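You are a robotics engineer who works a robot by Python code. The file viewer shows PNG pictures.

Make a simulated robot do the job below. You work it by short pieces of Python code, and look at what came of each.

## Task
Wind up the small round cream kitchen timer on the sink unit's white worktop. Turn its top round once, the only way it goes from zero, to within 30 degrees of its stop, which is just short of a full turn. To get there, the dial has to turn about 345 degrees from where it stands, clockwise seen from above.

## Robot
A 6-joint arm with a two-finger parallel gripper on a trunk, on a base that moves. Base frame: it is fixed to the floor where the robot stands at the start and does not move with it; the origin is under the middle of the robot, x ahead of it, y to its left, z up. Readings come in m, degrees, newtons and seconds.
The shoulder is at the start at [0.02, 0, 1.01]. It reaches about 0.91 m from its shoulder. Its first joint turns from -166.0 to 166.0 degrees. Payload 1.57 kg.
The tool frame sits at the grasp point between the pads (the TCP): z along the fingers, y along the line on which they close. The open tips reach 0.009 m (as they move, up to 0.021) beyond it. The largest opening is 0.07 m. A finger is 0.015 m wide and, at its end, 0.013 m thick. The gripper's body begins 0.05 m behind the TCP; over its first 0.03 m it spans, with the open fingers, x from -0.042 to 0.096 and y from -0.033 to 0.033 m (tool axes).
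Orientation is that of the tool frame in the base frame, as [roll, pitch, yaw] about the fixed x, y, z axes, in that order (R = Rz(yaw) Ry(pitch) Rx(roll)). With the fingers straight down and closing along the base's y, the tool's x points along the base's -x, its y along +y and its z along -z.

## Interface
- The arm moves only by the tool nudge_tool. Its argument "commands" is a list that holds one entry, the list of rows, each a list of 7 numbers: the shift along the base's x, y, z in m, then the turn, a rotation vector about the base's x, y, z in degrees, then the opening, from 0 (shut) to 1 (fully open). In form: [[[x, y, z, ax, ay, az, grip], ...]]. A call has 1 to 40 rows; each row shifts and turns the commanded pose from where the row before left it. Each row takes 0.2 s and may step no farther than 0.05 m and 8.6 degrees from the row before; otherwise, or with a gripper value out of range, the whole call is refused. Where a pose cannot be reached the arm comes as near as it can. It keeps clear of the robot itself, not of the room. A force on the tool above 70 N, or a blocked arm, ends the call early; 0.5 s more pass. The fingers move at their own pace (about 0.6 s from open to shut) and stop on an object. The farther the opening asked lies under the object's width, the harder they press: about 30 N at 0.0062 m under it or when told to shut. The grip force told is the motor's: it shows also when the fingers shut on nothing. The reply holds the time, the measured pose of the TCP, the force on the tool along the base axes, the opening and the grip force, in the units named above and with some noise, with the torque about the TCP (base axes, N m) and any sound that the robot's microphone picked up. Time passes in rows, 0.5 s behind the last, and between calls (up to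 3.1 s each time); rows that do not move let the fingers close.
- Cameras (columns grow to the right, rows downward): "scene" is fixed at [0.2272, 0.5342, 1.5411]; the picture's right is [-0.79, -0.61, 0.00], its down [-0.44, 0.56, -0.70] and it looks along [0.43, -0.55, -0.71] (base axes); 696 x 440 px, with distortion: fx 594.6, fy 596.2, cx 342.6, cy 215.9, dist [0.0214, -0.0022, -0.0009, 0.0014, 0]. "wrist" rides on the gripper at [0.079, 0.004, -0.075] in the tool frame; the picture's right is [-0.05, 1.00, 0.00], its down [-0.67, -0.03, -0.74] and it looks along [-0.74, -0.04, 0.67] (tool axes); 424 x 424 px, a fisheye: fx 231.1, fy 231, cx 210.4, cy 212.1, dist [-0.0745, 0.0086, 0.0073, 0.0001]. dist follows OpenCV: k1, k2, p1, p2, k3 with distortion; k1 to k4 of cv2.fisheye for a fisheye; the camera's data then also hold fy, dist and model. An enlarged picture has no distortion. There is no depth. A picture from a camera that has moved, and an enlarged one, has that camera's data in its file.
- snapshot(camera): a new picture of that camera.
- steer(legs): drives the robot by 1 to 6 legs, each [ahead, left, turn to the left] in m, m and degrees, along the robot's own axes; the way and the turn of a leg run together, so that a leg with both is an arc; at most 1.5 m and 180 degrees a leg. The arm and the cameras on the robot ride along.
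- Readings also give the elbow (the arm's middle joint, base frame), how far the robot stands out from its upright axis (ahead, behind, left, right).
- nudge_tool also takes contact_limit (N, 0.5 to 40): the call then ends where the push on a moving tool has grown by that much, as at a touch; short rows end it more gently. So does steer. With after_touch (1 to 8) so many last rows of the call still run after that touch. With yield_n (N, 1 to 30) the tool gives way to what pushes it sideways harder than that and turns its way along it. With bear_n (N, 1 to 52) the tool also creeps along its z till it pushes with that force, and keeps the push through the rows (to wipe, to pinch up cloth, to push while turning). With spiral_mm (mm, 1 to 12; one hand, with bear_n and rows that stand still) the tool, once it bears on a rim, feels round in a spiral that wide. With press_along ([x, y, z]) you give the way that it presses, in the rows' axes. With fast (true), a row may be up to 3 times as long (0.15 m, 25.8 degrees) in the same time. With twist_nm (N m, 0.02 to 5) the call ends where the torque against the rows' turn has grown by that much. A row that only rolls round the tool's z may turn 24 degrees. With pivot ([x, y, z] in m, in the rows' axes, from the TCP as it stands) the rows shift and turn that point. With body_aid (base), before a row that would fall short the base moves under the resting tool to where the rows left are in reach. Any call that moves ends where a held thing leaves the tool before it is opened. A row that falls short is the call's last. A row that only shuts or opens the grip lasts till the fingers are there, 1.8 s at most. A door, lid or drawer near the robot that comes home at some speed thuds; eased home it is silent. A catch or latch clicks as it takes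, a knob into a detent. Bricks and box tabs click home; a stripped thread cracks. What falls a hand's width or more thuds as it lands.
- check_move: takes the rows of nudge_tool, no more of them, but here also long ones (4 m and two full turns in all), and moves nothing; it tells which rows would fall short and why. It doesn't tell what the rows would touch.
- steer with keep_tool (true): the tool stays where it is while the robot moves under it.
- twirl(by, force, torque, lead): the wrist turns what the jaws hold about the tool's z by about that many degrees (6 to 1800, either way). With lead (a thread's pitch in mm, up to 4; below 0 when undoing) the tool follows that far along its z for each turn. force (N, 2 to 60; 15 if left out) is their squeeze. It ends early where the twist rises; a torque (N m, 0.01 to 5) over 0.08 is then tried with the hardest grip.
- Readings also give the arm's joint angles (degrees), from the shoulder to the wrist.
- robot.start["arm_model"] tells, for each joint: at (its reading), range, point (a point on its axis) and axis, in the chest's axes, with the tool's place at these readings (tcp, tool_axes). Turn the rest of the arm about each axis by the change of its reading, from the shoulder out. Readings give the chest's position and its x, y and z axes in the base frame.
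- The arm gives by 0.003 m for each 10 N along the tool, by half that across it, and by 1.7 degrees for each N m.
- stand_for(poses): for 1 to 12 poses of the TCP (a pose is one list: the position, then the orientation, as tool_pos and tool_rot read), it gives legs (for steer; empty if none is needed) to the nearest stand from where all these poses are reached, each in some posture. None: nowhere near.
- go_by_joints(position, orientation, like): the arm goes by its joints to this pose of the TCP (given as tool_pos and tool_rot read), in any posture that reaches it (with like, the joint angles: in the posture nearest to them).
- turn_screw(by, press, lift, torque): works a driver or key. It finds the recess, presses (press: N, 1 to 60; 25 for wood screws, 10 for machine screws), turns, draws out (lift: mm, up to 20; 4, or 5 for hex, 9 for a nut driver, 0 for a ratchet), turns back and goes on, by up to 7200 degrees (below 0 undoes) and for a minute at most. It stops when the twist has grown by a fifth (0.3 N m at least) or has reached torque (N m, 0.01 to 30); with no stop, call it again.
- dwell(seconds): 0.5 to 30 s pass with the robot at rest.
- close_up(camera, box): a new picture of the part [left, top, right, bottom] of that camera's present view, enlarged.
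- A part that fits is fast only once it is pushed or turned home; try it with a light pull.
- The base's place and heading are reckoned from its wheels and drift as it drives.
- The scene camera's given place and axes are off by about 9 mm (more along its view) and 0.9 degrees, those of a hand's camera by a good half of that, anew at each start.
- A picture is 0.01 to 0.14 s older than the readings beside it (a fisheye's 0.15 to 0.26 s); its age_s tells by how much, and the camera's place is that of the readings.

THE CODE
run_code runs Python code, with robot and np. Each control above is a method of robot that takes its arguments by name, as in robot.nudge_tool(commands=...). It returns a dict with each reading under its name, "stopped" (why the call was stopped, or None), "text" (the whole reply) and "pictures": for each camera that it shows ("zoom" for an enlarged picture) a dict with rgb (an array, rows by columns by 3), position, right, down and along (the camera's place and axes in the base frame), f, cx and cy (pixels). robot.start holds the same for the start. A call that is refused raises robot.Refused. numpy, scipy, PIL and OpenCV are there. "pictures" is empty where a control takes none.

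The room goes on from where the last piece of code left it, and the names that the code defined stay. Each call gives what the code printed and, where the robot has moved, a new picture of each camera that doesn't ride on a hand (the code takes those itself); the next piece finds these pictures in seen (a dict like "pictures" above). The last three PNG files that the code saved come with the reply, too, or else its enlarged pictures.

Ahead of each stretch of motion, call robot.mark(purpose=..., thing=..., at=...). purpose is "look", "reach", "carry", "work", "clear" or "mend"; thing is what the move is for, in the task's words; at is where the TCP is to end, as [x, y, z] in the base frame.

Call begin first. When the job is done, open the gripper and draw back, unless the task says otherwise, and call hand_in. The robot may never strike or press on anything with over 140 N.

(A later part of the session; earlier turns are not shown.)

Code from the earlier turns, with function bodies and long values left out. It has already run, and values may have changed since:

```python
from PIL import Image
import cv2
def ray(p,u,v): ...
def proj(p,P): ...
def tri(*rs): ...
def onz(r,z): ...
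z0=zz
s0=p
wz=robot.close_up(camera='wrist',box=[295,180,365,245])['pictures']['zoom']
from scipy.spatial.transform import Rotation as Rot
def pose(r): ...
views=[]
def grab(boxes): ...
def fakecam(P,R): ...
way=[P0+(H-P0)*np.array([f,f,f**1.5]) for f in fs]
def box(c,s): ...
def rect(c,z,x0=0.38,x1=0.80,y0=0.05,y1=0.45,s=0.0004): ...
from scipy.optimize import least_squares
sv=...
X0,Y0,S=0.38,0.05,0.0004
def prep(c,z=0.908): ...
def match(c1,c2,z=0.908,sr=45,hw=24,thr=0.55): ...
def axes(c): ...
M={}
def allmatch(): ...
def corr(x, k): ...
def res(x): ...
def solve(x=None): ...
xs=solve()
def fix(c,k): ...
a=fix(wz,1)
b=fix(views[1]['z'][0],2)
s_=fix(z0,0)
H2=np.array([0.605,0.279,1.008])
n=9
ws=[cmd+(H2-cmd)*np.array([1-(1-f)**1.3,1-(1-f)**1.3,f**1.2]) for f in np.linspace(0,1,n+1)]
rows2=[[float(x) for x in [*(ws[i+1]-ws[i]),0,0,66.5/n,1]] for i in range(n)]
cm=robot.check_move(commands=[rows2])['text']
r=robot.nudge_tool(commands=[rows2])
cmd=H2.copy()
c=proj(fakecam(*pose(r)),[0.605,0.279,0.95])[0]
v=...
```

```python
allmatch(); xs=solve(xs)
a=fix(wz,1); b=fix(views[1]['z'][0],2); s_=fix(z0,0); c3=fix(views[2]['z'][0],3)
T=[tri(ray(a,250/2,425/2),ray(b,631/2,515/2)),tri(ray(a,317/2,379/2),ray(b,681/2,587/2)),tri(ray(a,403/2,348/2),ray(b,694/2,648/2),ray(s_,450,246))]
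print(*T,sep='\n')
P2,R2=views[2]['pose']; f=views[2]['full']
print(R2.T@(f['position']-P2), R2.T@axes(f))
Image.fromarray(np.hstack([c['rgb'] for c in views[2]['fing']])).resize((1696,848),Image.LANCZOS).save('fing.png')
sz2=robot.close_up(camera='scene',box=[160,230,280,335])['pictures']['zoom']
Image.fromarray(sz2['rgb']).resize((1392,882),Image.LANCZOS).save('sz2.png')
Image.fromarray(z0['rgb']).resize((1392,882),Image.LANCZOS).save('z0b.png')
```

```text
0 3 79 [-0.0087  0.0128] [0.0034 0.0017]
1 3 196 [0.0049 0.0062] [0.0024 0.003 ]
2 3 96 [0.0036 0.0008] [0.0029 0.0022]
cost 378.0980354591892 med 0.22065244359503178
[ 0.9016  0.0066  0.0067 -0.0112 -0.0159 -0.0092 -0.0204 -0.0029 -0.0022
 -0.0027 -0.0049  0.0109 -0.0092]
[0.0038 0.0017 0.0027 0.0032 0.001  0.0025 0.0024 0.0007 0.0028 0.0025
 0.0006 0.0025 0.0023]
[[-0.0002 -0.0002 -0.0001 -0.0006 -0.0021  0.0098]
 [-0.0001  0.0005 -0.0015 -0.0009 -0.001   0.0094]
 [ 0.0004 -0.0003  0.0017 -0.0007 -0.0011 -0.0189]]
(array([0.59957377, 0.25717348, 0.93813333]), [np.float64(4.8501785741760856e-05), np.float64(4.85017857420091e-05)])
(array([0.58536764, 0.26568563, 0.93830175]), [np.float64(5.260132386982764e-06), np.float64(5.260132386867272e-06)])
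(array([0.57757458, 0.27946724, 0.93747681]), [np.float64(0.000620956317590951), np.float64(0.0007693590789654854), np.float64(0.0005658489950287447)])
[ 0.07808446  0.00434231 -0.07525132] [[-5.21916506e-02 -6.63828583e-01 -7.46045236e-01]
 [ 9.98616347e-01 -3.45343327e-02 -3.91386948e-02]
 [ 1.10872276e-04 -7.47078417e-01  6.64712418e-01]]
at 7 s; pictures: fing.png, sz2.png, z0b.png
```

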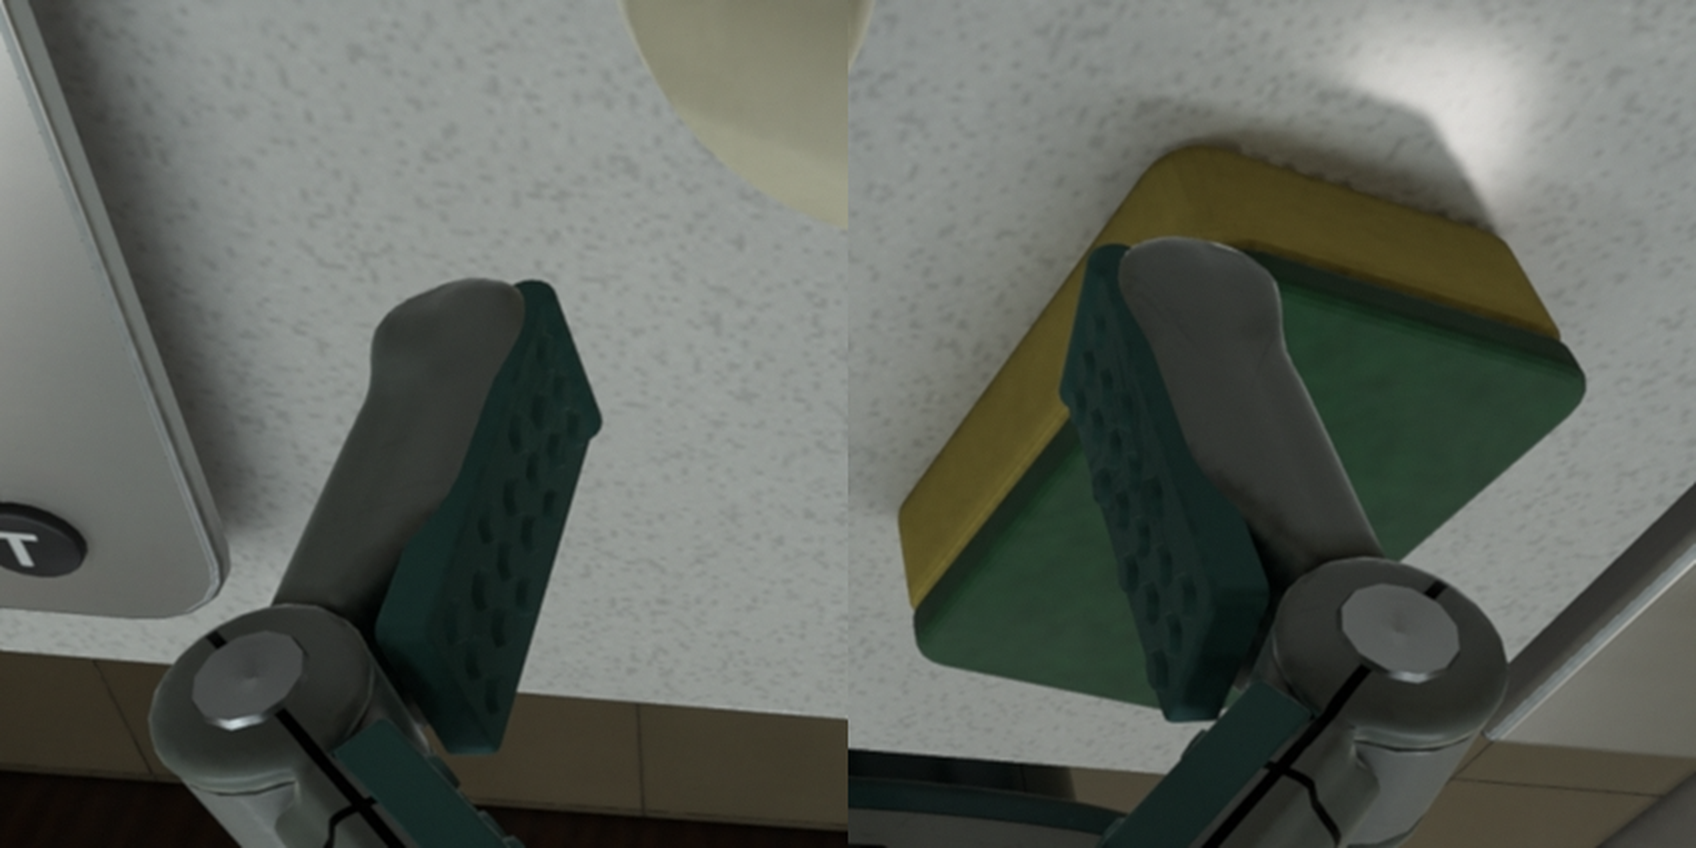

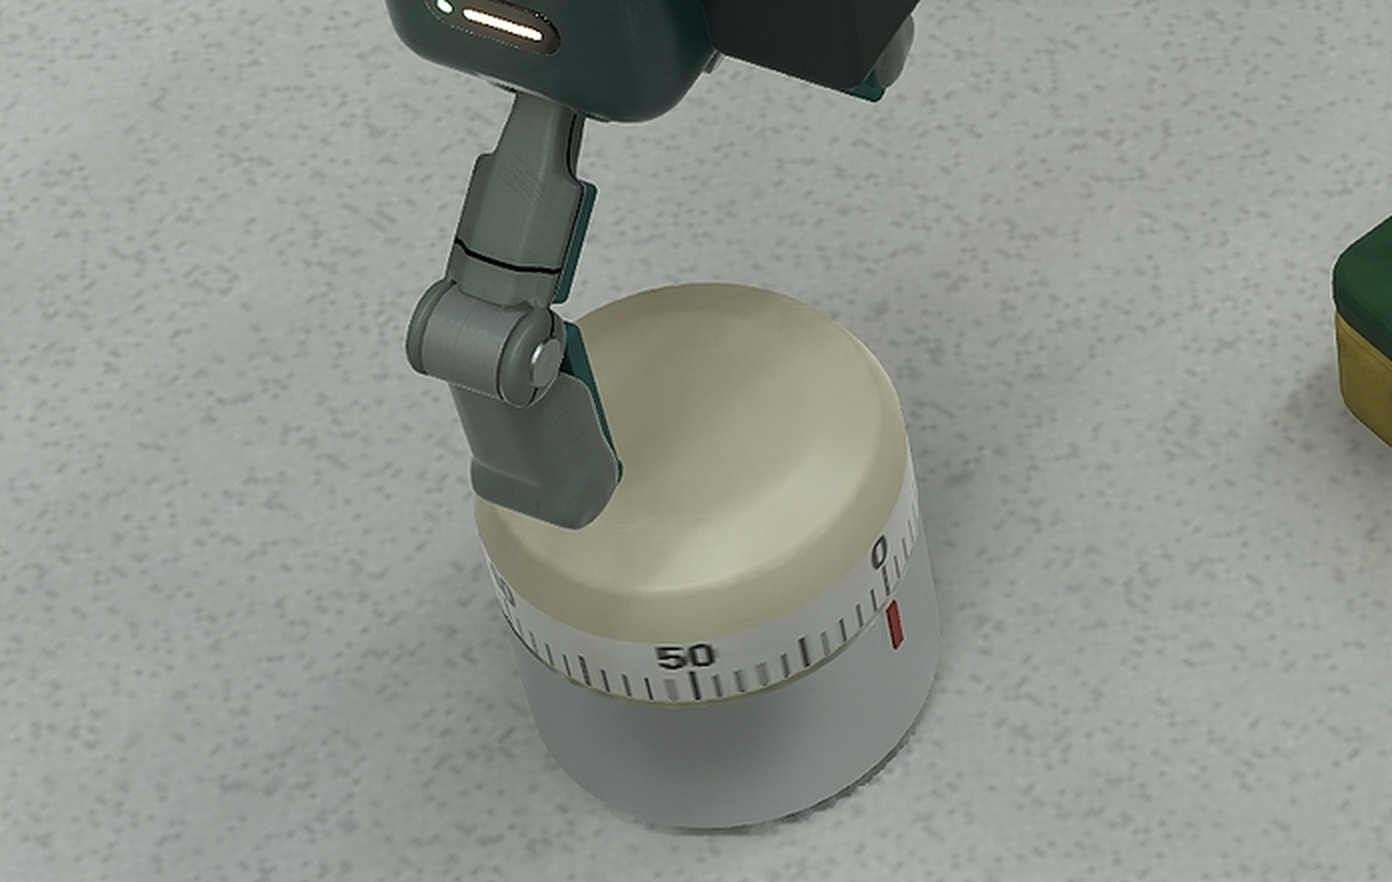

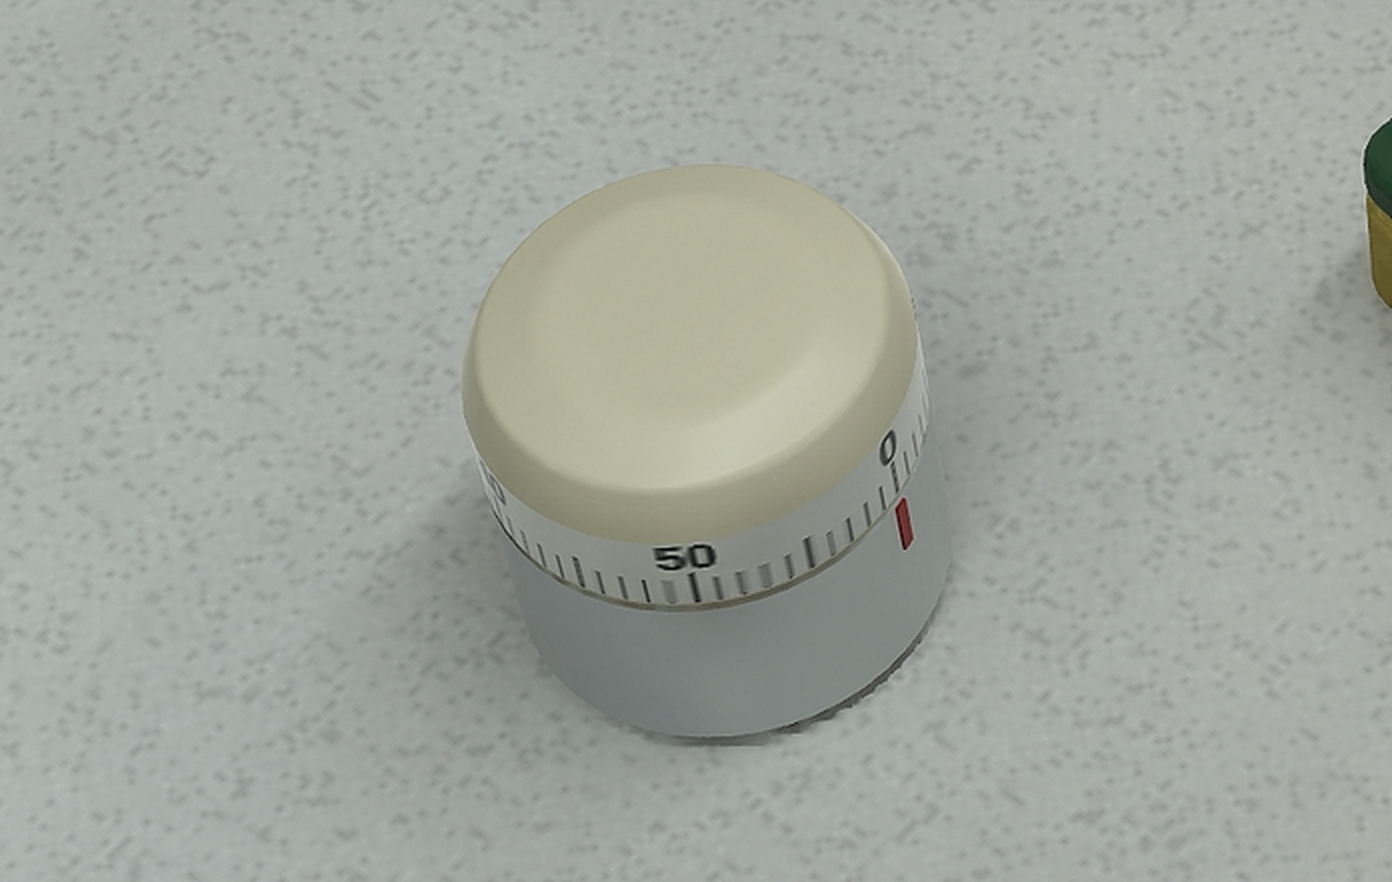

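```python
ct=np.array([0.0788,0.0037,-0.0754])
cR=Rot.from_matrix([v['pose'][1].T@axes(v['full']) for v in views]).mean().as_matrix()
fl,fr=views[2]['fing']
pairs=[((548,287),(244,252)),((601,425),(212,390)),((248,677),(551,630)),((497,752),(322,721)),((378,630),(420,592))]
def cray(c,u,v): 
    d=np.array([((u-.5)/2-c['cx'])/c['f'],((v-.5)/2-c['cy'])/c['f'],1]); return d/np.linalg.norm(d)
def mount(x): return ct+cR@x[7:10], cR@Rot.from_rotvec(x[10:13]).as_matrix()
def fingpts(x):
    t,R=mount(x); m=np.array([1,-1,1.]); out=[]
    for l,r_ in pairs:
        dl=R@cray(fl,*l)*m; dr=R@cray(fr,*r_); out.append(((t*m,dl),(t,dr)))
    return out
def ony(r,y): o,d=r; return o+d*(y-o[1])/d[1]
def fres(x,ys,show=False):
    out=[];Q=[]
    for (l,r_),y in zip(fingpts(x),[0.0351,0.0351,*ys]):
        A,B=ony(l,y),ony(r_,y); out+=list((A-B)[[0,2]]/0.0005); Q.append((A+B)/2)
        if show: print(A.round(4),B.round(4))
    out+=[(Q[0][0]+Q[1][0])/2/0.0007,(Q[0][2]-Q[1][2])/0.001,((Q[0][2]+Q[1][2])/2-0.008)/0.0015,(ys[0]-0.045)/0.003,(ys[1]-0.0351)/0.001,(ys[2]-0.038)/0.002]
    return np.array(out)
def res2(y):
    x=y[:-3]; r0=res(x); n=len(x)-1
    sg=[.009,.009,.014]+[.016]*3+[.004]*3+[.008]*3+([.001]*3+[.004,.004,.012])*len(views)
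    return np.concatenate([r0[:-n],x[1:]/np.array(sg),fres(x,y[-3:])])
s=least_squares(res2,np.r_[xs,0.045,0.035,0.038],x_scale=0.003); xs=s.x[:-3]
print(s.cost,np.median(abs(s.fun)),xs[:13].round(4),xs[13:].round(4).reshape(-1,6),sep='\n')
print(np.sqrt(np.diag(np.linalg.inv(s.jac.T@s.jac)))[:13].round(4))
print(fres(xs,s.x[-3:],True).round(1))
a=fix(wz,1); b=fix(views[1]['z'][0],2); s_=fix(z0,0); c3=fix(views[2]['z'][0],3)
# seam circle / band top circle / bottom
seam=[(a,[(225,470),(250,422),(317,374),(403,346),(470,346),(520,360)]),(b,[(440,460),(490,451),(545,463),(631,513),(683,587)]),(s_,[(520,545),(580,590),(696,607),(818,572),(897,497)]),(c3,[(215,270),(280,219),(380,201),(480,229),(545,290)])]
band=[(a,[(262,520),(330,441),(430,406),(500,402),(555,420)]),(b,[(400,497),(465,484),(550,510),(630,573),(672,660)]),(s_,[(520,490),(580,526),(680,541),(800,503),(890,420)]),(c3,[(215,296),(290,258),(370,246),(470,270),(545,330)])]
bot=[(a,[(190,335),(250,270),(330,238),(400,234)]),(b,[(530,398),(590,405),(660,450),(710,520)]),(s_,[(570,690),(640,729),(720,737),(820,711),(900,653)]),(c3,[(280,162),(330,135),(380,128),(440,142),(500,182)])]
def fitc(obs,z):
    def f(q): return np.array([np.linalg.norm(onz(ray(c,(u-.5)/2,(v-.5)/2),q[2])[:2]-q[:2])-q[3] for c,l in obs for u,v in l])
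    s=least_squares(f,[0.607,0.283,z,0.031],x_scale=0.01); print(s.x.round(4),s.fun.std().round(5)); return s.x
qs=fitc(seam,0.94); qb=fitc(band,0.95); q0=fitc(bot,0.91)
print('top',tri(ray(b,497/2,660/2),ray(s_,686/2,308/2),ray(c3,370/2,522/2)))
def truetool(k):
    c=fix(views[k-1]['full'],k); t,R=mount(xs); Rt=axes(c)@R.T; return c['position']-Rt@t,Rt
for k in (1,2,3):
    Pt,Rt=truetool(k); print(Pt.round(4),Rot.from_matrix(Rt).as_euler('xyz',degrees=True).round(2),views[k-1]['pose'][0])
print('seam in tool',Rt.T@(qs[:3]-Pt),'band',Rt.T@(qb[:3]-Pt),'world delta',qb[:3]-Pt)
```

```text
74.59260180055117
0.1955258594542481
[ 9.076e-01 -2.000e-04  4.600e-03 -1.000e-02 -1.460e-02  1.900e-03
 -9.200e-03  9.000e-04  8.000e-04 -5.600e-03 -4.300e-03  2.900e-03
  5.000e-04]
[[-0.0008 -0.0004 -0.0004 -0.0022 -0.0018  0.0071]
 [ 0.0016  0.0016 -0.0018  0.0017 -0.0007  0.0069]
 [-0.0007 -0.0012  0.0022  0.0031 -0.0001 -0.0235]]
[0.0018 0.0019 0.0014 0.0027 0.001  0.0026 0.0025 0.0004 0.0011 0.001
 0.0022 0.0032 0.0022]
[0.0074 0.0351 0.0083] [0.0071 0.0351 0.0085]
[-0.008   0.0351  0.0085] [-0.0079  0.0351  0.0089]
[ 0.0094  0.045  -0.0282] [ 0.0093  0.045  -0.0283]
[-0.0075  0.0364 -0.0233] [-0.0072  0.0364 -0.0237]
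[ 0.007   0.0394 -0.0233] [ 0.007   0.0394 -0.0236]
[ 0.5 -0.4 -0.2 -0.7  0.2  0.3 -0.5  0.8  0.1  0.7 -0.5 -0.3  0.4 -0.
  1.3  0.7]
[0.6089 0.2855 0.9421 0.031 ] 0.00025
[0.609  0.2857 0.9576 0.0307] 0.00057
[0.6093 0.2858 0.9081 0.0298] 0.0003
top (array([0.60902801, 0.28528479, 0.96848337]), [np.float64(0.0006388509495030495), np.float64(0.0008647725000675866), np.float64(0.0005362480966817096)])
[0.3774 0.0588 1.1247] [-1.7985e+02 -1.0000e-02 -1.7964e+02] [0.3781 0.0601 1.1249]
[0.5324 0.2017 1.0674] [ 1.7997e+02  4.0000e-02 -5.0320e+01] [0.5308 0.2001 1.0678]
[0.6045 0.2772 1.0118] [179.88   0.27  14.71] [0.6062 0.2772 1.0097]
seam in tool [ 0.00669999 -0.00700543  0.06972101] band [ 0.00676969 -0.00718565  0.05415893] world delta [ 0.00450562  0.00848996 -0.0542058 ]
at 7 s; pictures: none, as the robot has not moved
```

```python
D=np.array([0.0047,0.0085,-0.054])
fxy=[0,.45,.8,1,1,1,1,1]; fz=[0,.1,.25,.42,.6,.77,.91,1]
rows3=[[float(D[0]*(fxy[i+1]-fxy[i])),float(D[1]*(fxy[i+1]-fxy[i])),float(D[2]*(fz[i+1]-fz[i])),0,0,0,1] for i in range(7)]
robot.mark(purpose='reach',thing='cream kitchen timer',at=(cmd+D).round(4).tolist())
r=robot.nudge_tool(commands=[rows3],contact_limit=5); cmd=cmd+D
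print(r['text'],cmd)
v=grab([[95,90,325,320],[20,70,130,180],[285,60,395,170],[150,20,260,130]]); v['pose']=pose(r)
Image.fromarray(v['full']['rgb']).resize((848,848)).save('w3.png')
Image.fromarray(v['z'][0]['rgb']).resize((848,848)).save('w3z.png')
sz3=robot.close_up(camera='scene',box=[160,230,280,335])['pictures']['zoom']
Image.fromarray(sz3['rgb']).resize((1392,882),Image.LANCZOS).save('sz3.png')
```

```text
clock: 9.2
tool_pos: [0.61, 0.2845, 0.9551]
tool_rot: [179.7, 0.2, 15.7]
contact_force: [1.2, -0.1, 0.1]
ft_torque: [-0.01, -0.04, 0.0]
grip_width: 0.0698
gripper_force: 0.0
joint angles: [-25.7, 49.5, 0.0, 57.4, -0.2, 73.3, -170.1]
elbow: [0.2888, 0.1301, 1.2138]
joints allow a turn about the tool's z of: [340.0, 0.0]
robot x, y, heading: [-0.0011, 0.0027, 0.1]
stands out: [0.716, 0.325, 0.337, 0.285]
chest position: [0.0016, 0.0011, 1.0098]
chest axes: [[1.0, 0.0, -0.0017], [0.0, 1.0, -0.0019], [0.0017, 0.0019, 1.0]] [0.6097 0.2875 0.954 ]
at 9 s; pictures: scene, w3.png, w3z.png, sz3.png
```

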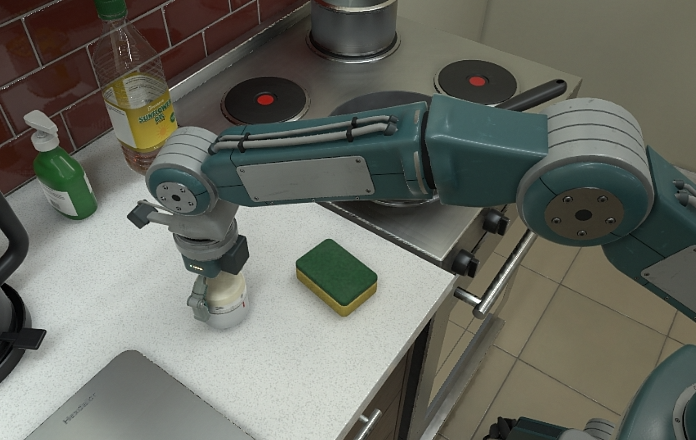

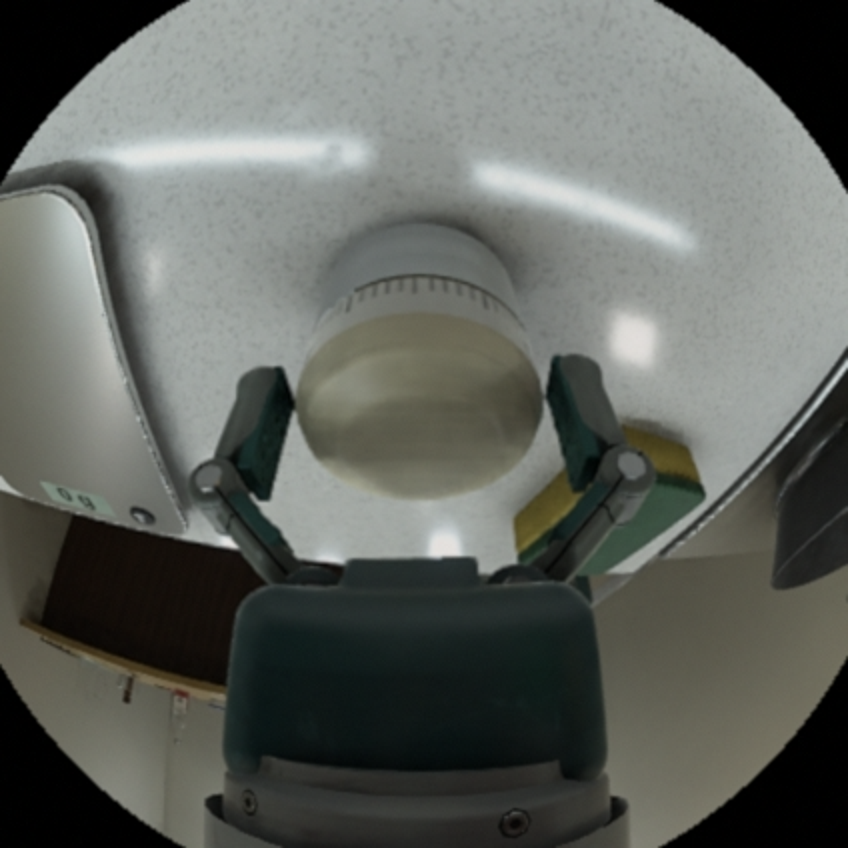

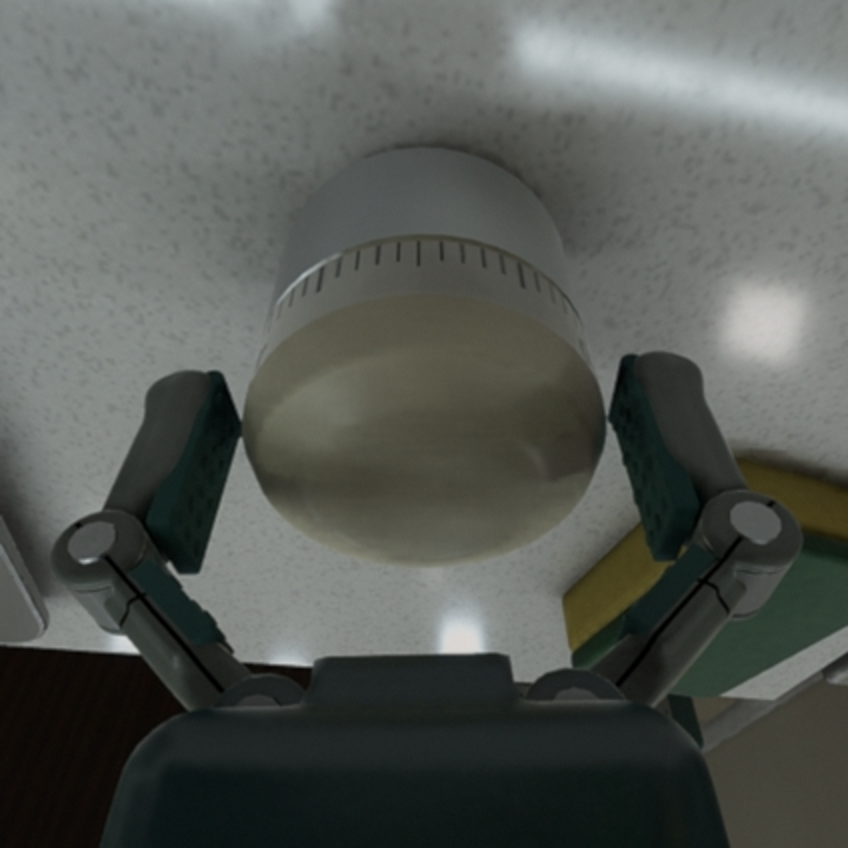

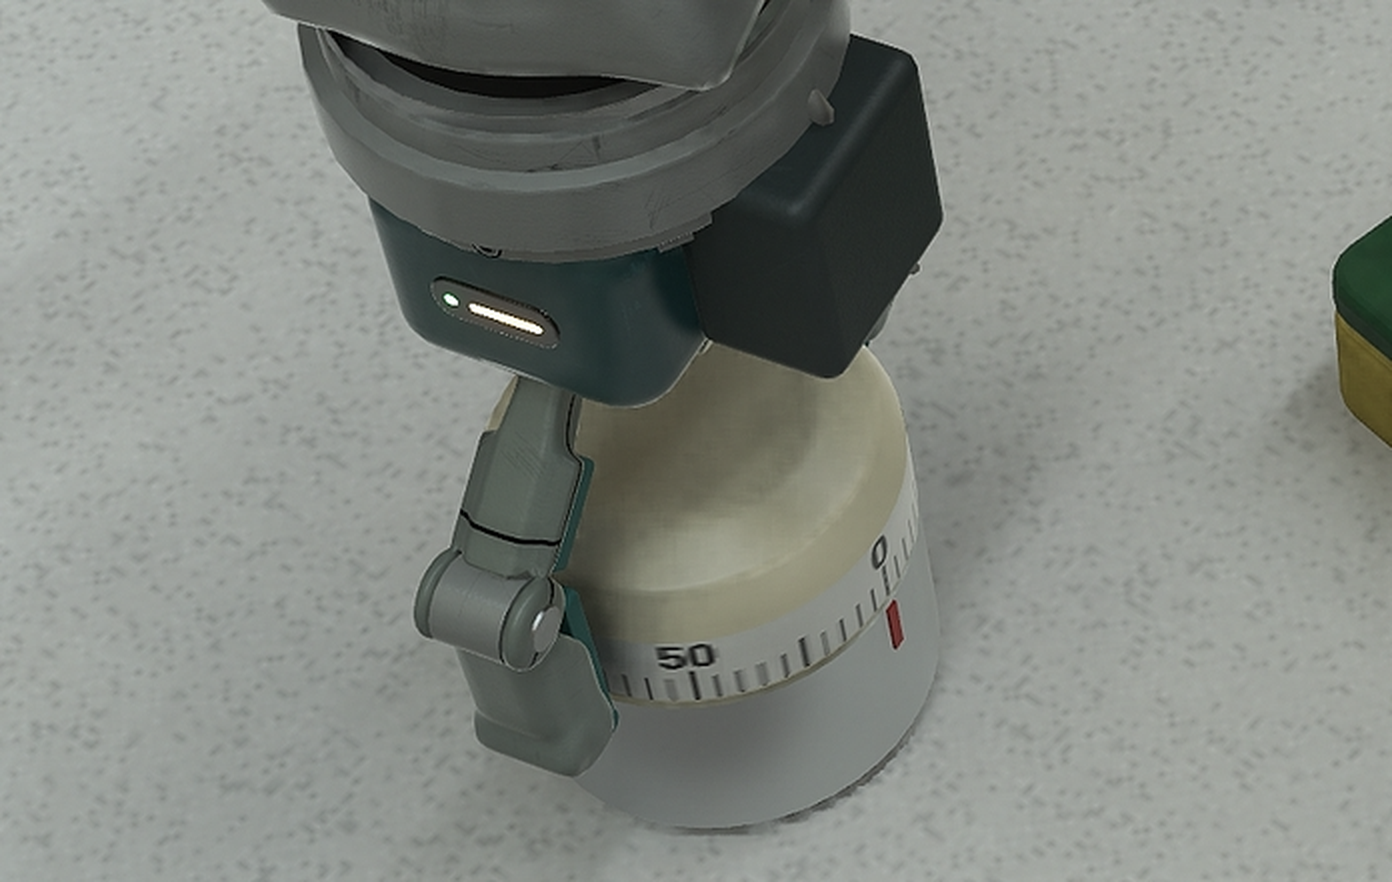

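```python
def toolcam(c):
    t,R=mount(xs); c=dict(c); c['position']=t; c['right'],c['down'],c['along']=R.T; return c
def fit1(c,l,rad,z):
    def f(q): return np.array([np.linalg.norm(onz(ray(c,(u-.5)/2,(v-.5)/2),q[2])[:2]-q[:2])-rad for u,v in l])
    s=least_squares(f,[0,0,z],x_scale=0.01); print(s.x.round(4),s.fun.std().round(5)); return s.x
c4=toolcam(views[3]['z'][0])
fit1(c4,[(275,312),(300,278),(350,248),(420,236),(490,248),(540,275),(572,308)],0.031,0.015)
def overlay(c,cen,rings,name,sc=3):
    im=cv2.resize(c['rgb'],None,fx=sc,fy=sc,interpolation=cv2.INTER_CUBIC); im=np.clip(im*1.4,0,255).astype(np.uint8)
    th=np.linspace(0,2*np.pi,90,endpoint=False)
    for z,rad in rings:
        for u,v in proj(c,np.stack([cen[0]+rad*np.cos(th),cen[1]+rad*np.sin(th),0*th+z],1)):
            cv2.circle(im,(int(round((u+.5)*sc-.5)),int(round((v+.5)*sc-.5))),1,(255,0,0),-1)
    Image.fromarray(im).save(name)
allmatch()
s=least_squares(res2,np.r_[xs,np.zeros(6),0.045,0.035,0.038],x_scale=0.003); xs=s.x[:-3]
print(s.cost,np.median(abs(s.fun)),xs[:13].round(4),xs[13:].round(4).reshape(-1,6),sep='\n')
cams=[fix(wz,1),fix(views[1]['z'][0],2),fix(z0,0),fix(views[2]['z'][0],3)]
qs=fitc([(c,l) for c,(_,l) in zip(cams,seam)],0.94); qb=fitc([(c,l) for c,(_,l) in zip(cams,band)],0.95);q0=fitc([(c,l) for c,(_,l) in zip(cams,bot)],0.91)
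Pt,Rt=truetool(4); print(Pt,Rot.from_matrix(Rt).as_euler('xyz',degrees=True),'seam in tool',Rt.T@(qs[:3]-Pt),'band',Rt.T@(qb[:3]-Pt))
overlay(fix(views[3]['z'][0],4),qs,[qs[2:],qb[2:],q0[2:]],'ov.png')
_=robot.snapshot(camera='wrist')
```

```text
[-0.0034  0.0001  0.016 ] 0.00017
0 4 46 [-0.01    0.0123] [0.0051 0.0022]
1 4 121 [0.0045 0.0058] [0.0023 0.0021]
2 4 48 [ 0.0037 -0.001 ] [0.0036 0.0016]
3 4 109 [ 0.0008 -0.0009] [0.0053 0.0047]
148.2909206258377
0.19531992774849055
[ 9.079e-01 -2.000e-03  4.200e-03 -7.800e-03 -1.440e-02  5.100e-03
 -6.300e-03  1.100e-03  7.000e-04 -5.700e-03 -4.800e-03  1.400e-03
  8.000e-04]
[[-0.0005 -0.0003 -0.0006 -0.0016 -0.0012  0.0041]
 [ 0.0014  0.0008 -0.002   0.0006 -0.0004  0.0038]
 [-0.0007 -0.0029  0.0021  0.0023 -0.0008 -0.0264]
 [-0.0001  0.0023  0.0005  0.0022  0.0021  0.0039]]
[0.6092 0.2839 0.9424 0.0309] 0.00025
[0.6093 0.2842 0.9579 0.0306] 0.00056
[0.6096 0.2843 0.9085 0.0297] 0.0003
[0.61115189 0.28494126 0.95647012] [179.81160891   0.27793541  16.04646839] seam in tool [-0.00209282  0.00040207  0.01409654] band [-0.00201776  0.00024022 -0.00143166]
at 9 s; pictures: ov.png
```

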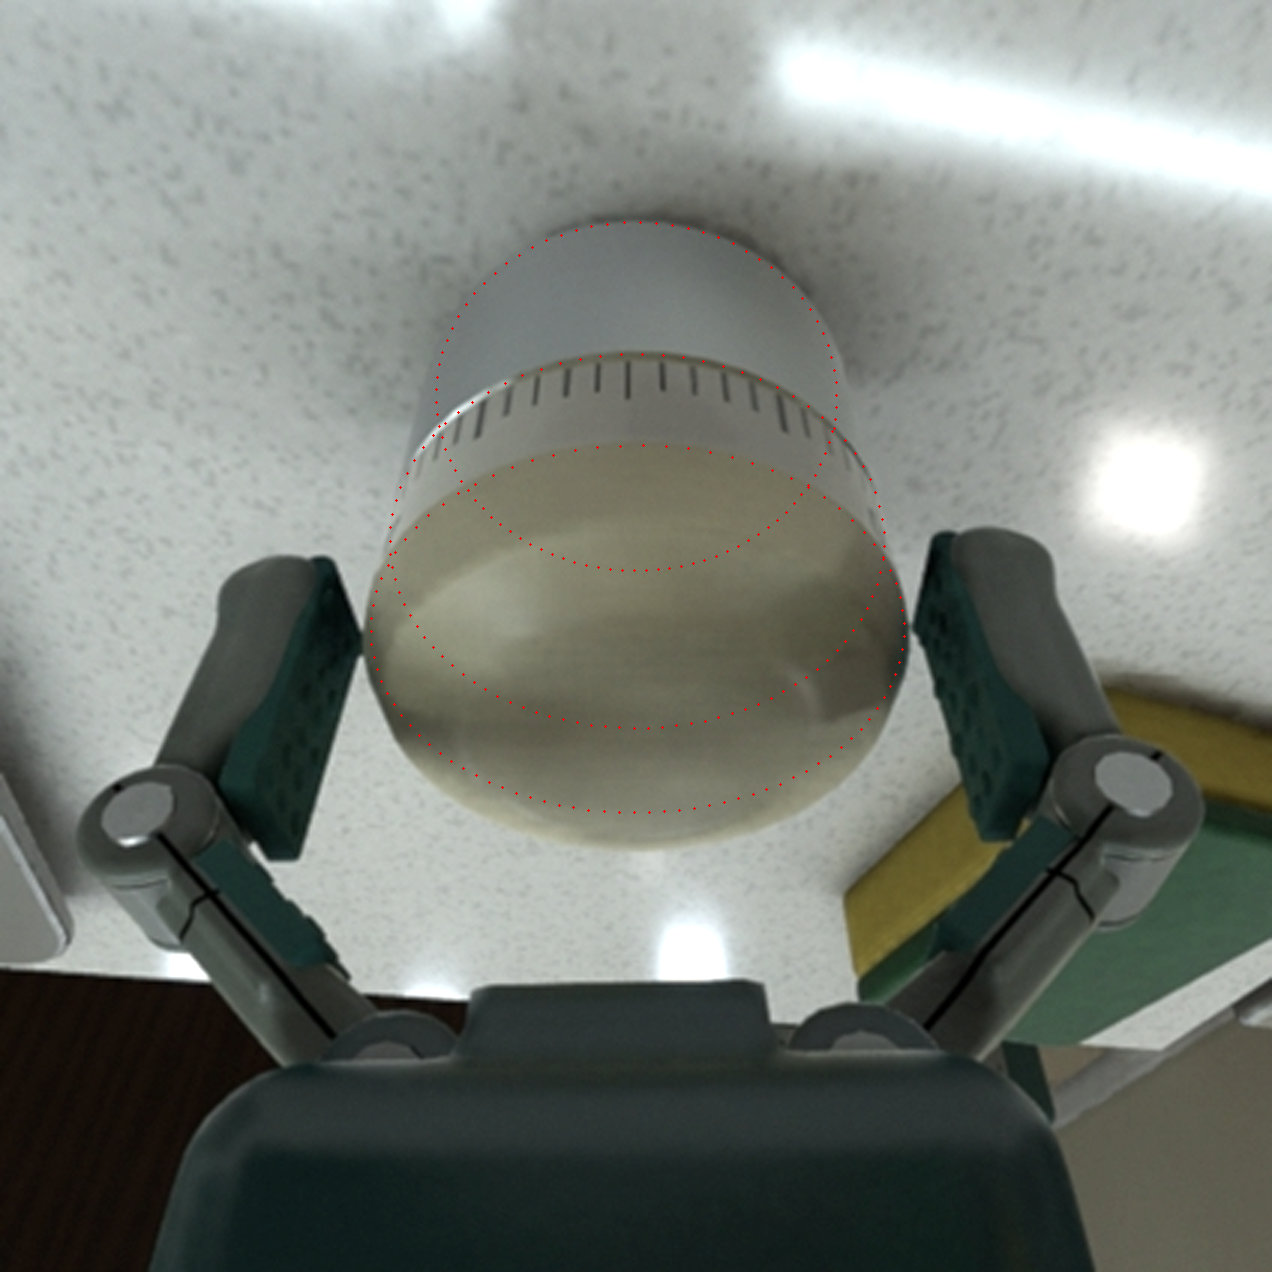

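```python
D=np.array([-0.0019,-0.0006,0.0005]); cmd=cmd+D
robot.mark(purpose='reach',thing='top of the cream kitchen timer',at=cmd.round(4).tolist())
G=0.76
r=robot.nudge_tool(commands=[[[*map(float,D),0,0,0,1],[0,0,0,0,0,0,G],[0,0,0,0,0,0,G],[0,0,0,0,0,0,G]]])
print(r['text'])
def look(tag):
    wz_=robot.close_up(camera='wrist',box=[110,90,310,290])['pictures']['zoom']
    sz_=robot.close_up(camera='scene',box=[160,230,280,335])['pictures']['zoom']
    Image.fromarray(np.clip(wz_['rgb']*1.3,0,255).astype(np.uint8)).resize((848,848),Image.LANCZOS).save(f'w_{tag}.png')
    Image.fromarray(sz_['rgb']).resize((1392,882),Image.LANCZOS).save(f's_{tag}.png')
    return wz_,sz_
wg,sg_=look('grip')
```

```text
clock: 10.3
tool_pos: [0.6088, 0.2838, 0.9562]
tool_rot: [179.9, -0.2, 16.0]
contact_force: [-0.5, -0.5, 0.8]
mean force: [0.15, -0.49, 1.43]
ft_torque: [0.0, -0.01, -0.02]
grip_width: 0.0618
gripper_force: 24.0
joint angles: [-25.7, 48.7, 0.0, 58.7, -0.1, 72.4, -170.1]
elbow: [0.2898, 0.1291, 1.2202]
joints allow a turn about the tool's z of: [340.0, 0.0]
robot x, y, heading: [-0.0011, 0.0027, 0.1]
stands out: [0.714, 0.325, 0.336, 0.285]
chest position: [0.0015, 0.001, 1.0098]
chest axes: [[1.0, 0.0, -0.0016], [0.0, 1.0, -0.0017], [0.0016, 0.0017, 1.0]]
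at 10 s; pictures: scene, w_grip.png, s_grip.png
```

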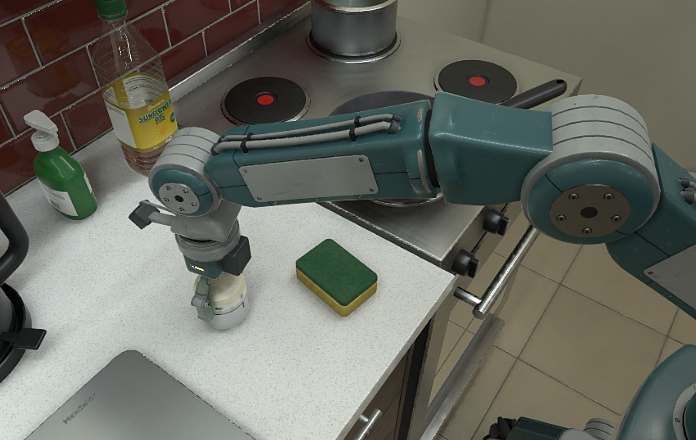

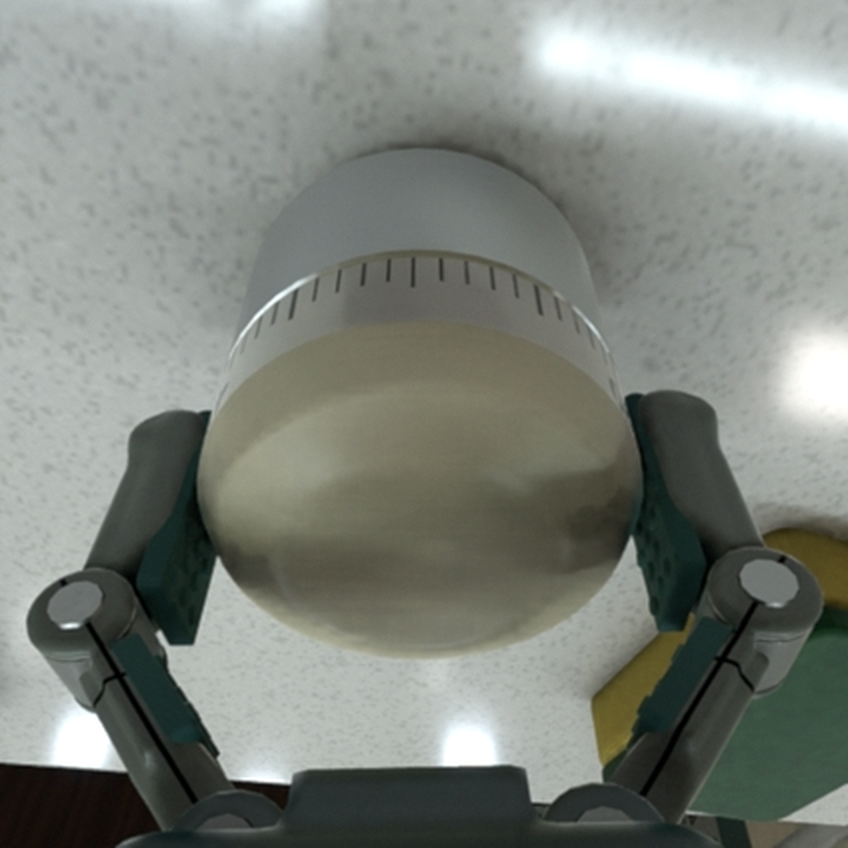

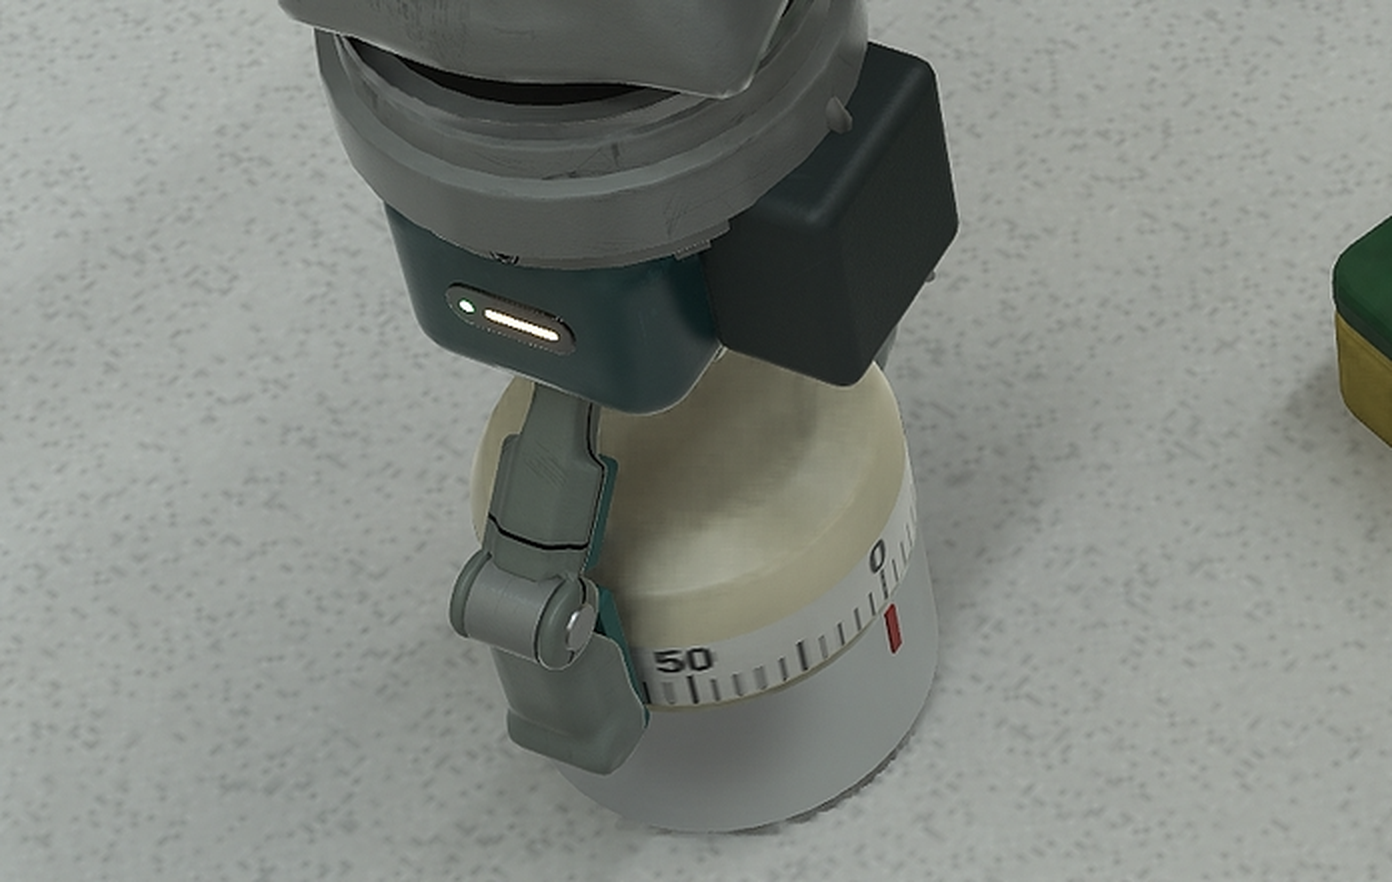

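```python
cg=toolcam(wg)
fit1(cg,[(236,345),(270,303),(330,267),(415,251),(500,265),(560,298),(600,340)],0.0309,0.015)
print(ony(ray(cg,208/2,413/2),-0.031),ony(ray(cg,627/2,398/2),0.031))
print(ony(ray(cg,76/2,603/2),-0.041),ony(ray(cg,769/2,580/2),0.041))
Pt,Rt=truetool(4)
overlay(cg,[0,0],[(0.0145,0.0309),(-0.001,0.0309),(0.0485,0.0297)],'ov.png')
_=robot.snapshot(camera='wrist')
```

```text
[ 0.0004 -0.0002  0.014 ] 6e-05
[ 0.00921831 -0.031       0.01022232] [0.00750127 0.031      0.01170323]
[ 0.0085541  -0.041      -0.02364285] [ 0.00903423  0.041      -0.02398991]
at 10 s; pictures: ov.png
```

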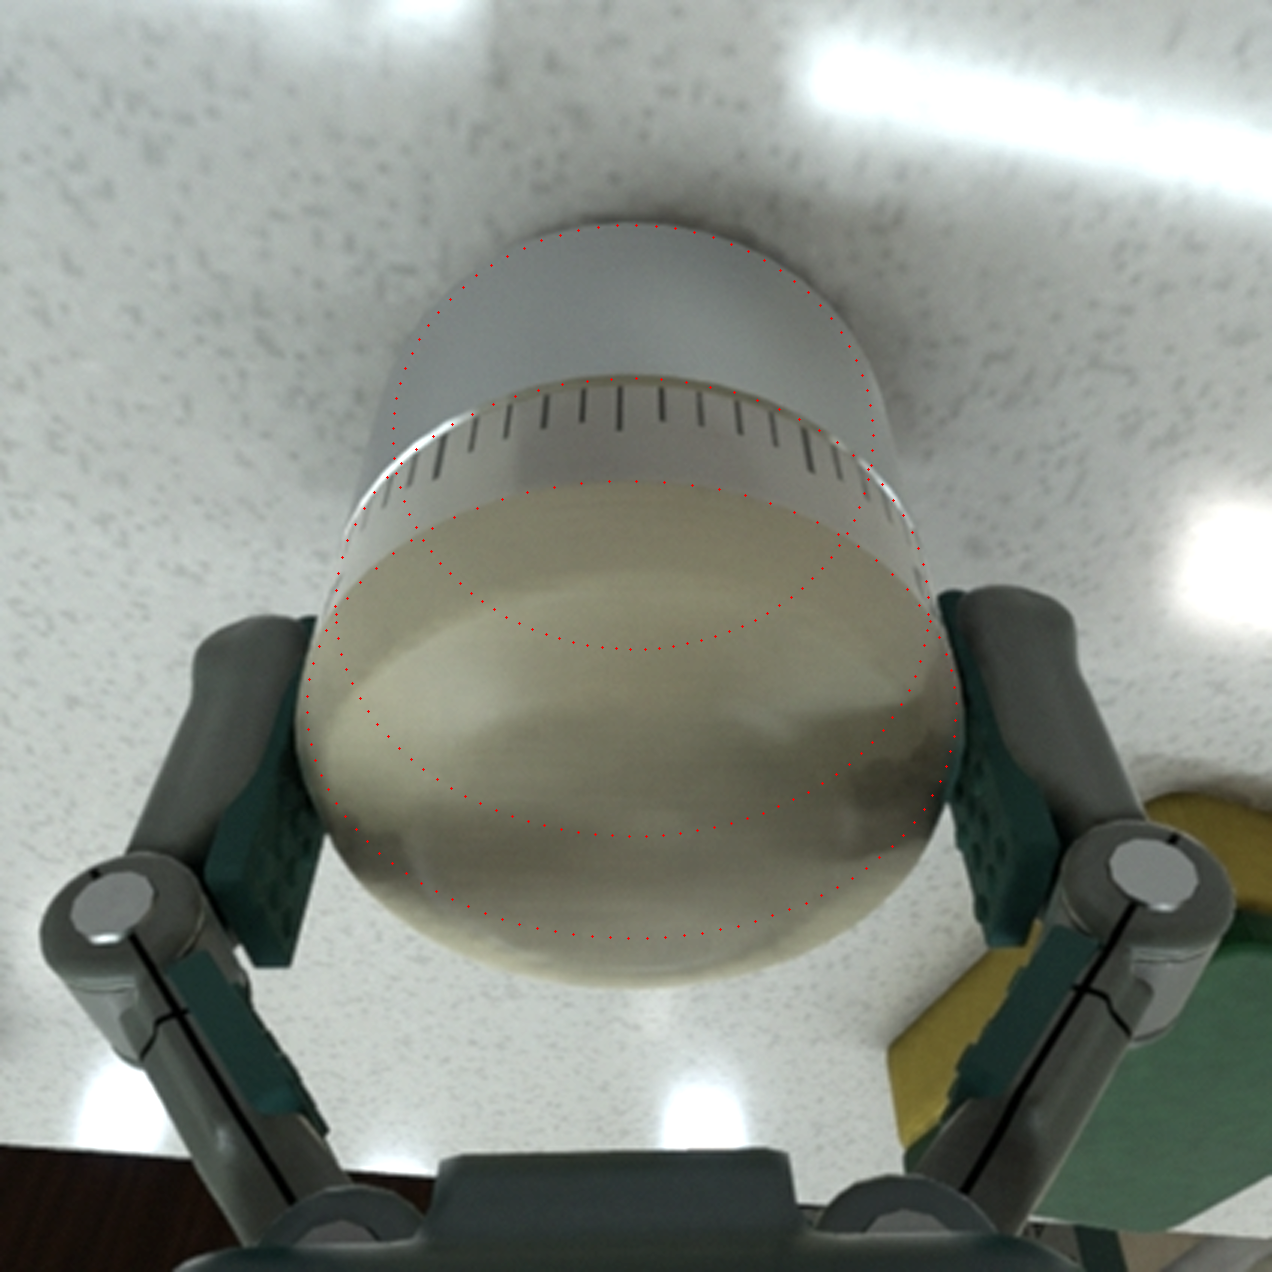

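```python
robot.mark(purpose='work',thing='top of the cream kitchen timer',at=cmd.round(4).tolist())
r=robot.nudge_tool(commands=[[[0,0,0,0,0,0,G]]*3+[[0,0,0,0,0,-7.5,G]]*8],bear_n=12,twist_nm=0.4)
print(r['text'])
w60,s60=look('60')
```

```text
clock: 12.9
tool_pos: [0.6091, 0.2836, 0.956]
tool_rot: [180.0, -0.3, -43.7]
contact_force: [1.7, -1.4, 12.0]
ft_torque: [-0.09, 0.05, 0.14]
grip_width: 0.0618
gripper_force: 24.2
joint angles: [-25.8, 48.9, 0.0, 58.5, -0.2, 72.3, -110.4]
elbow: [0.2898, 0.1291, 1.2202]
joints allow a turn about the tool's z of: [280.0, -60.0]
robot x, y, heading: [-0.0011, 0.0027, 0.1]
stands out: [0.689, 0.325, 0.336, 0.285]
chest position: [0.0011, 0.0005, 1.0098]
chest axes: [[1.0, -0.0001, -0.0011], [0.0001, 1.0, -0.0013], [0.0011, 0.0013, 1.0]]
at 13 s; pictures: scene, w_60.png, s_60.png
```

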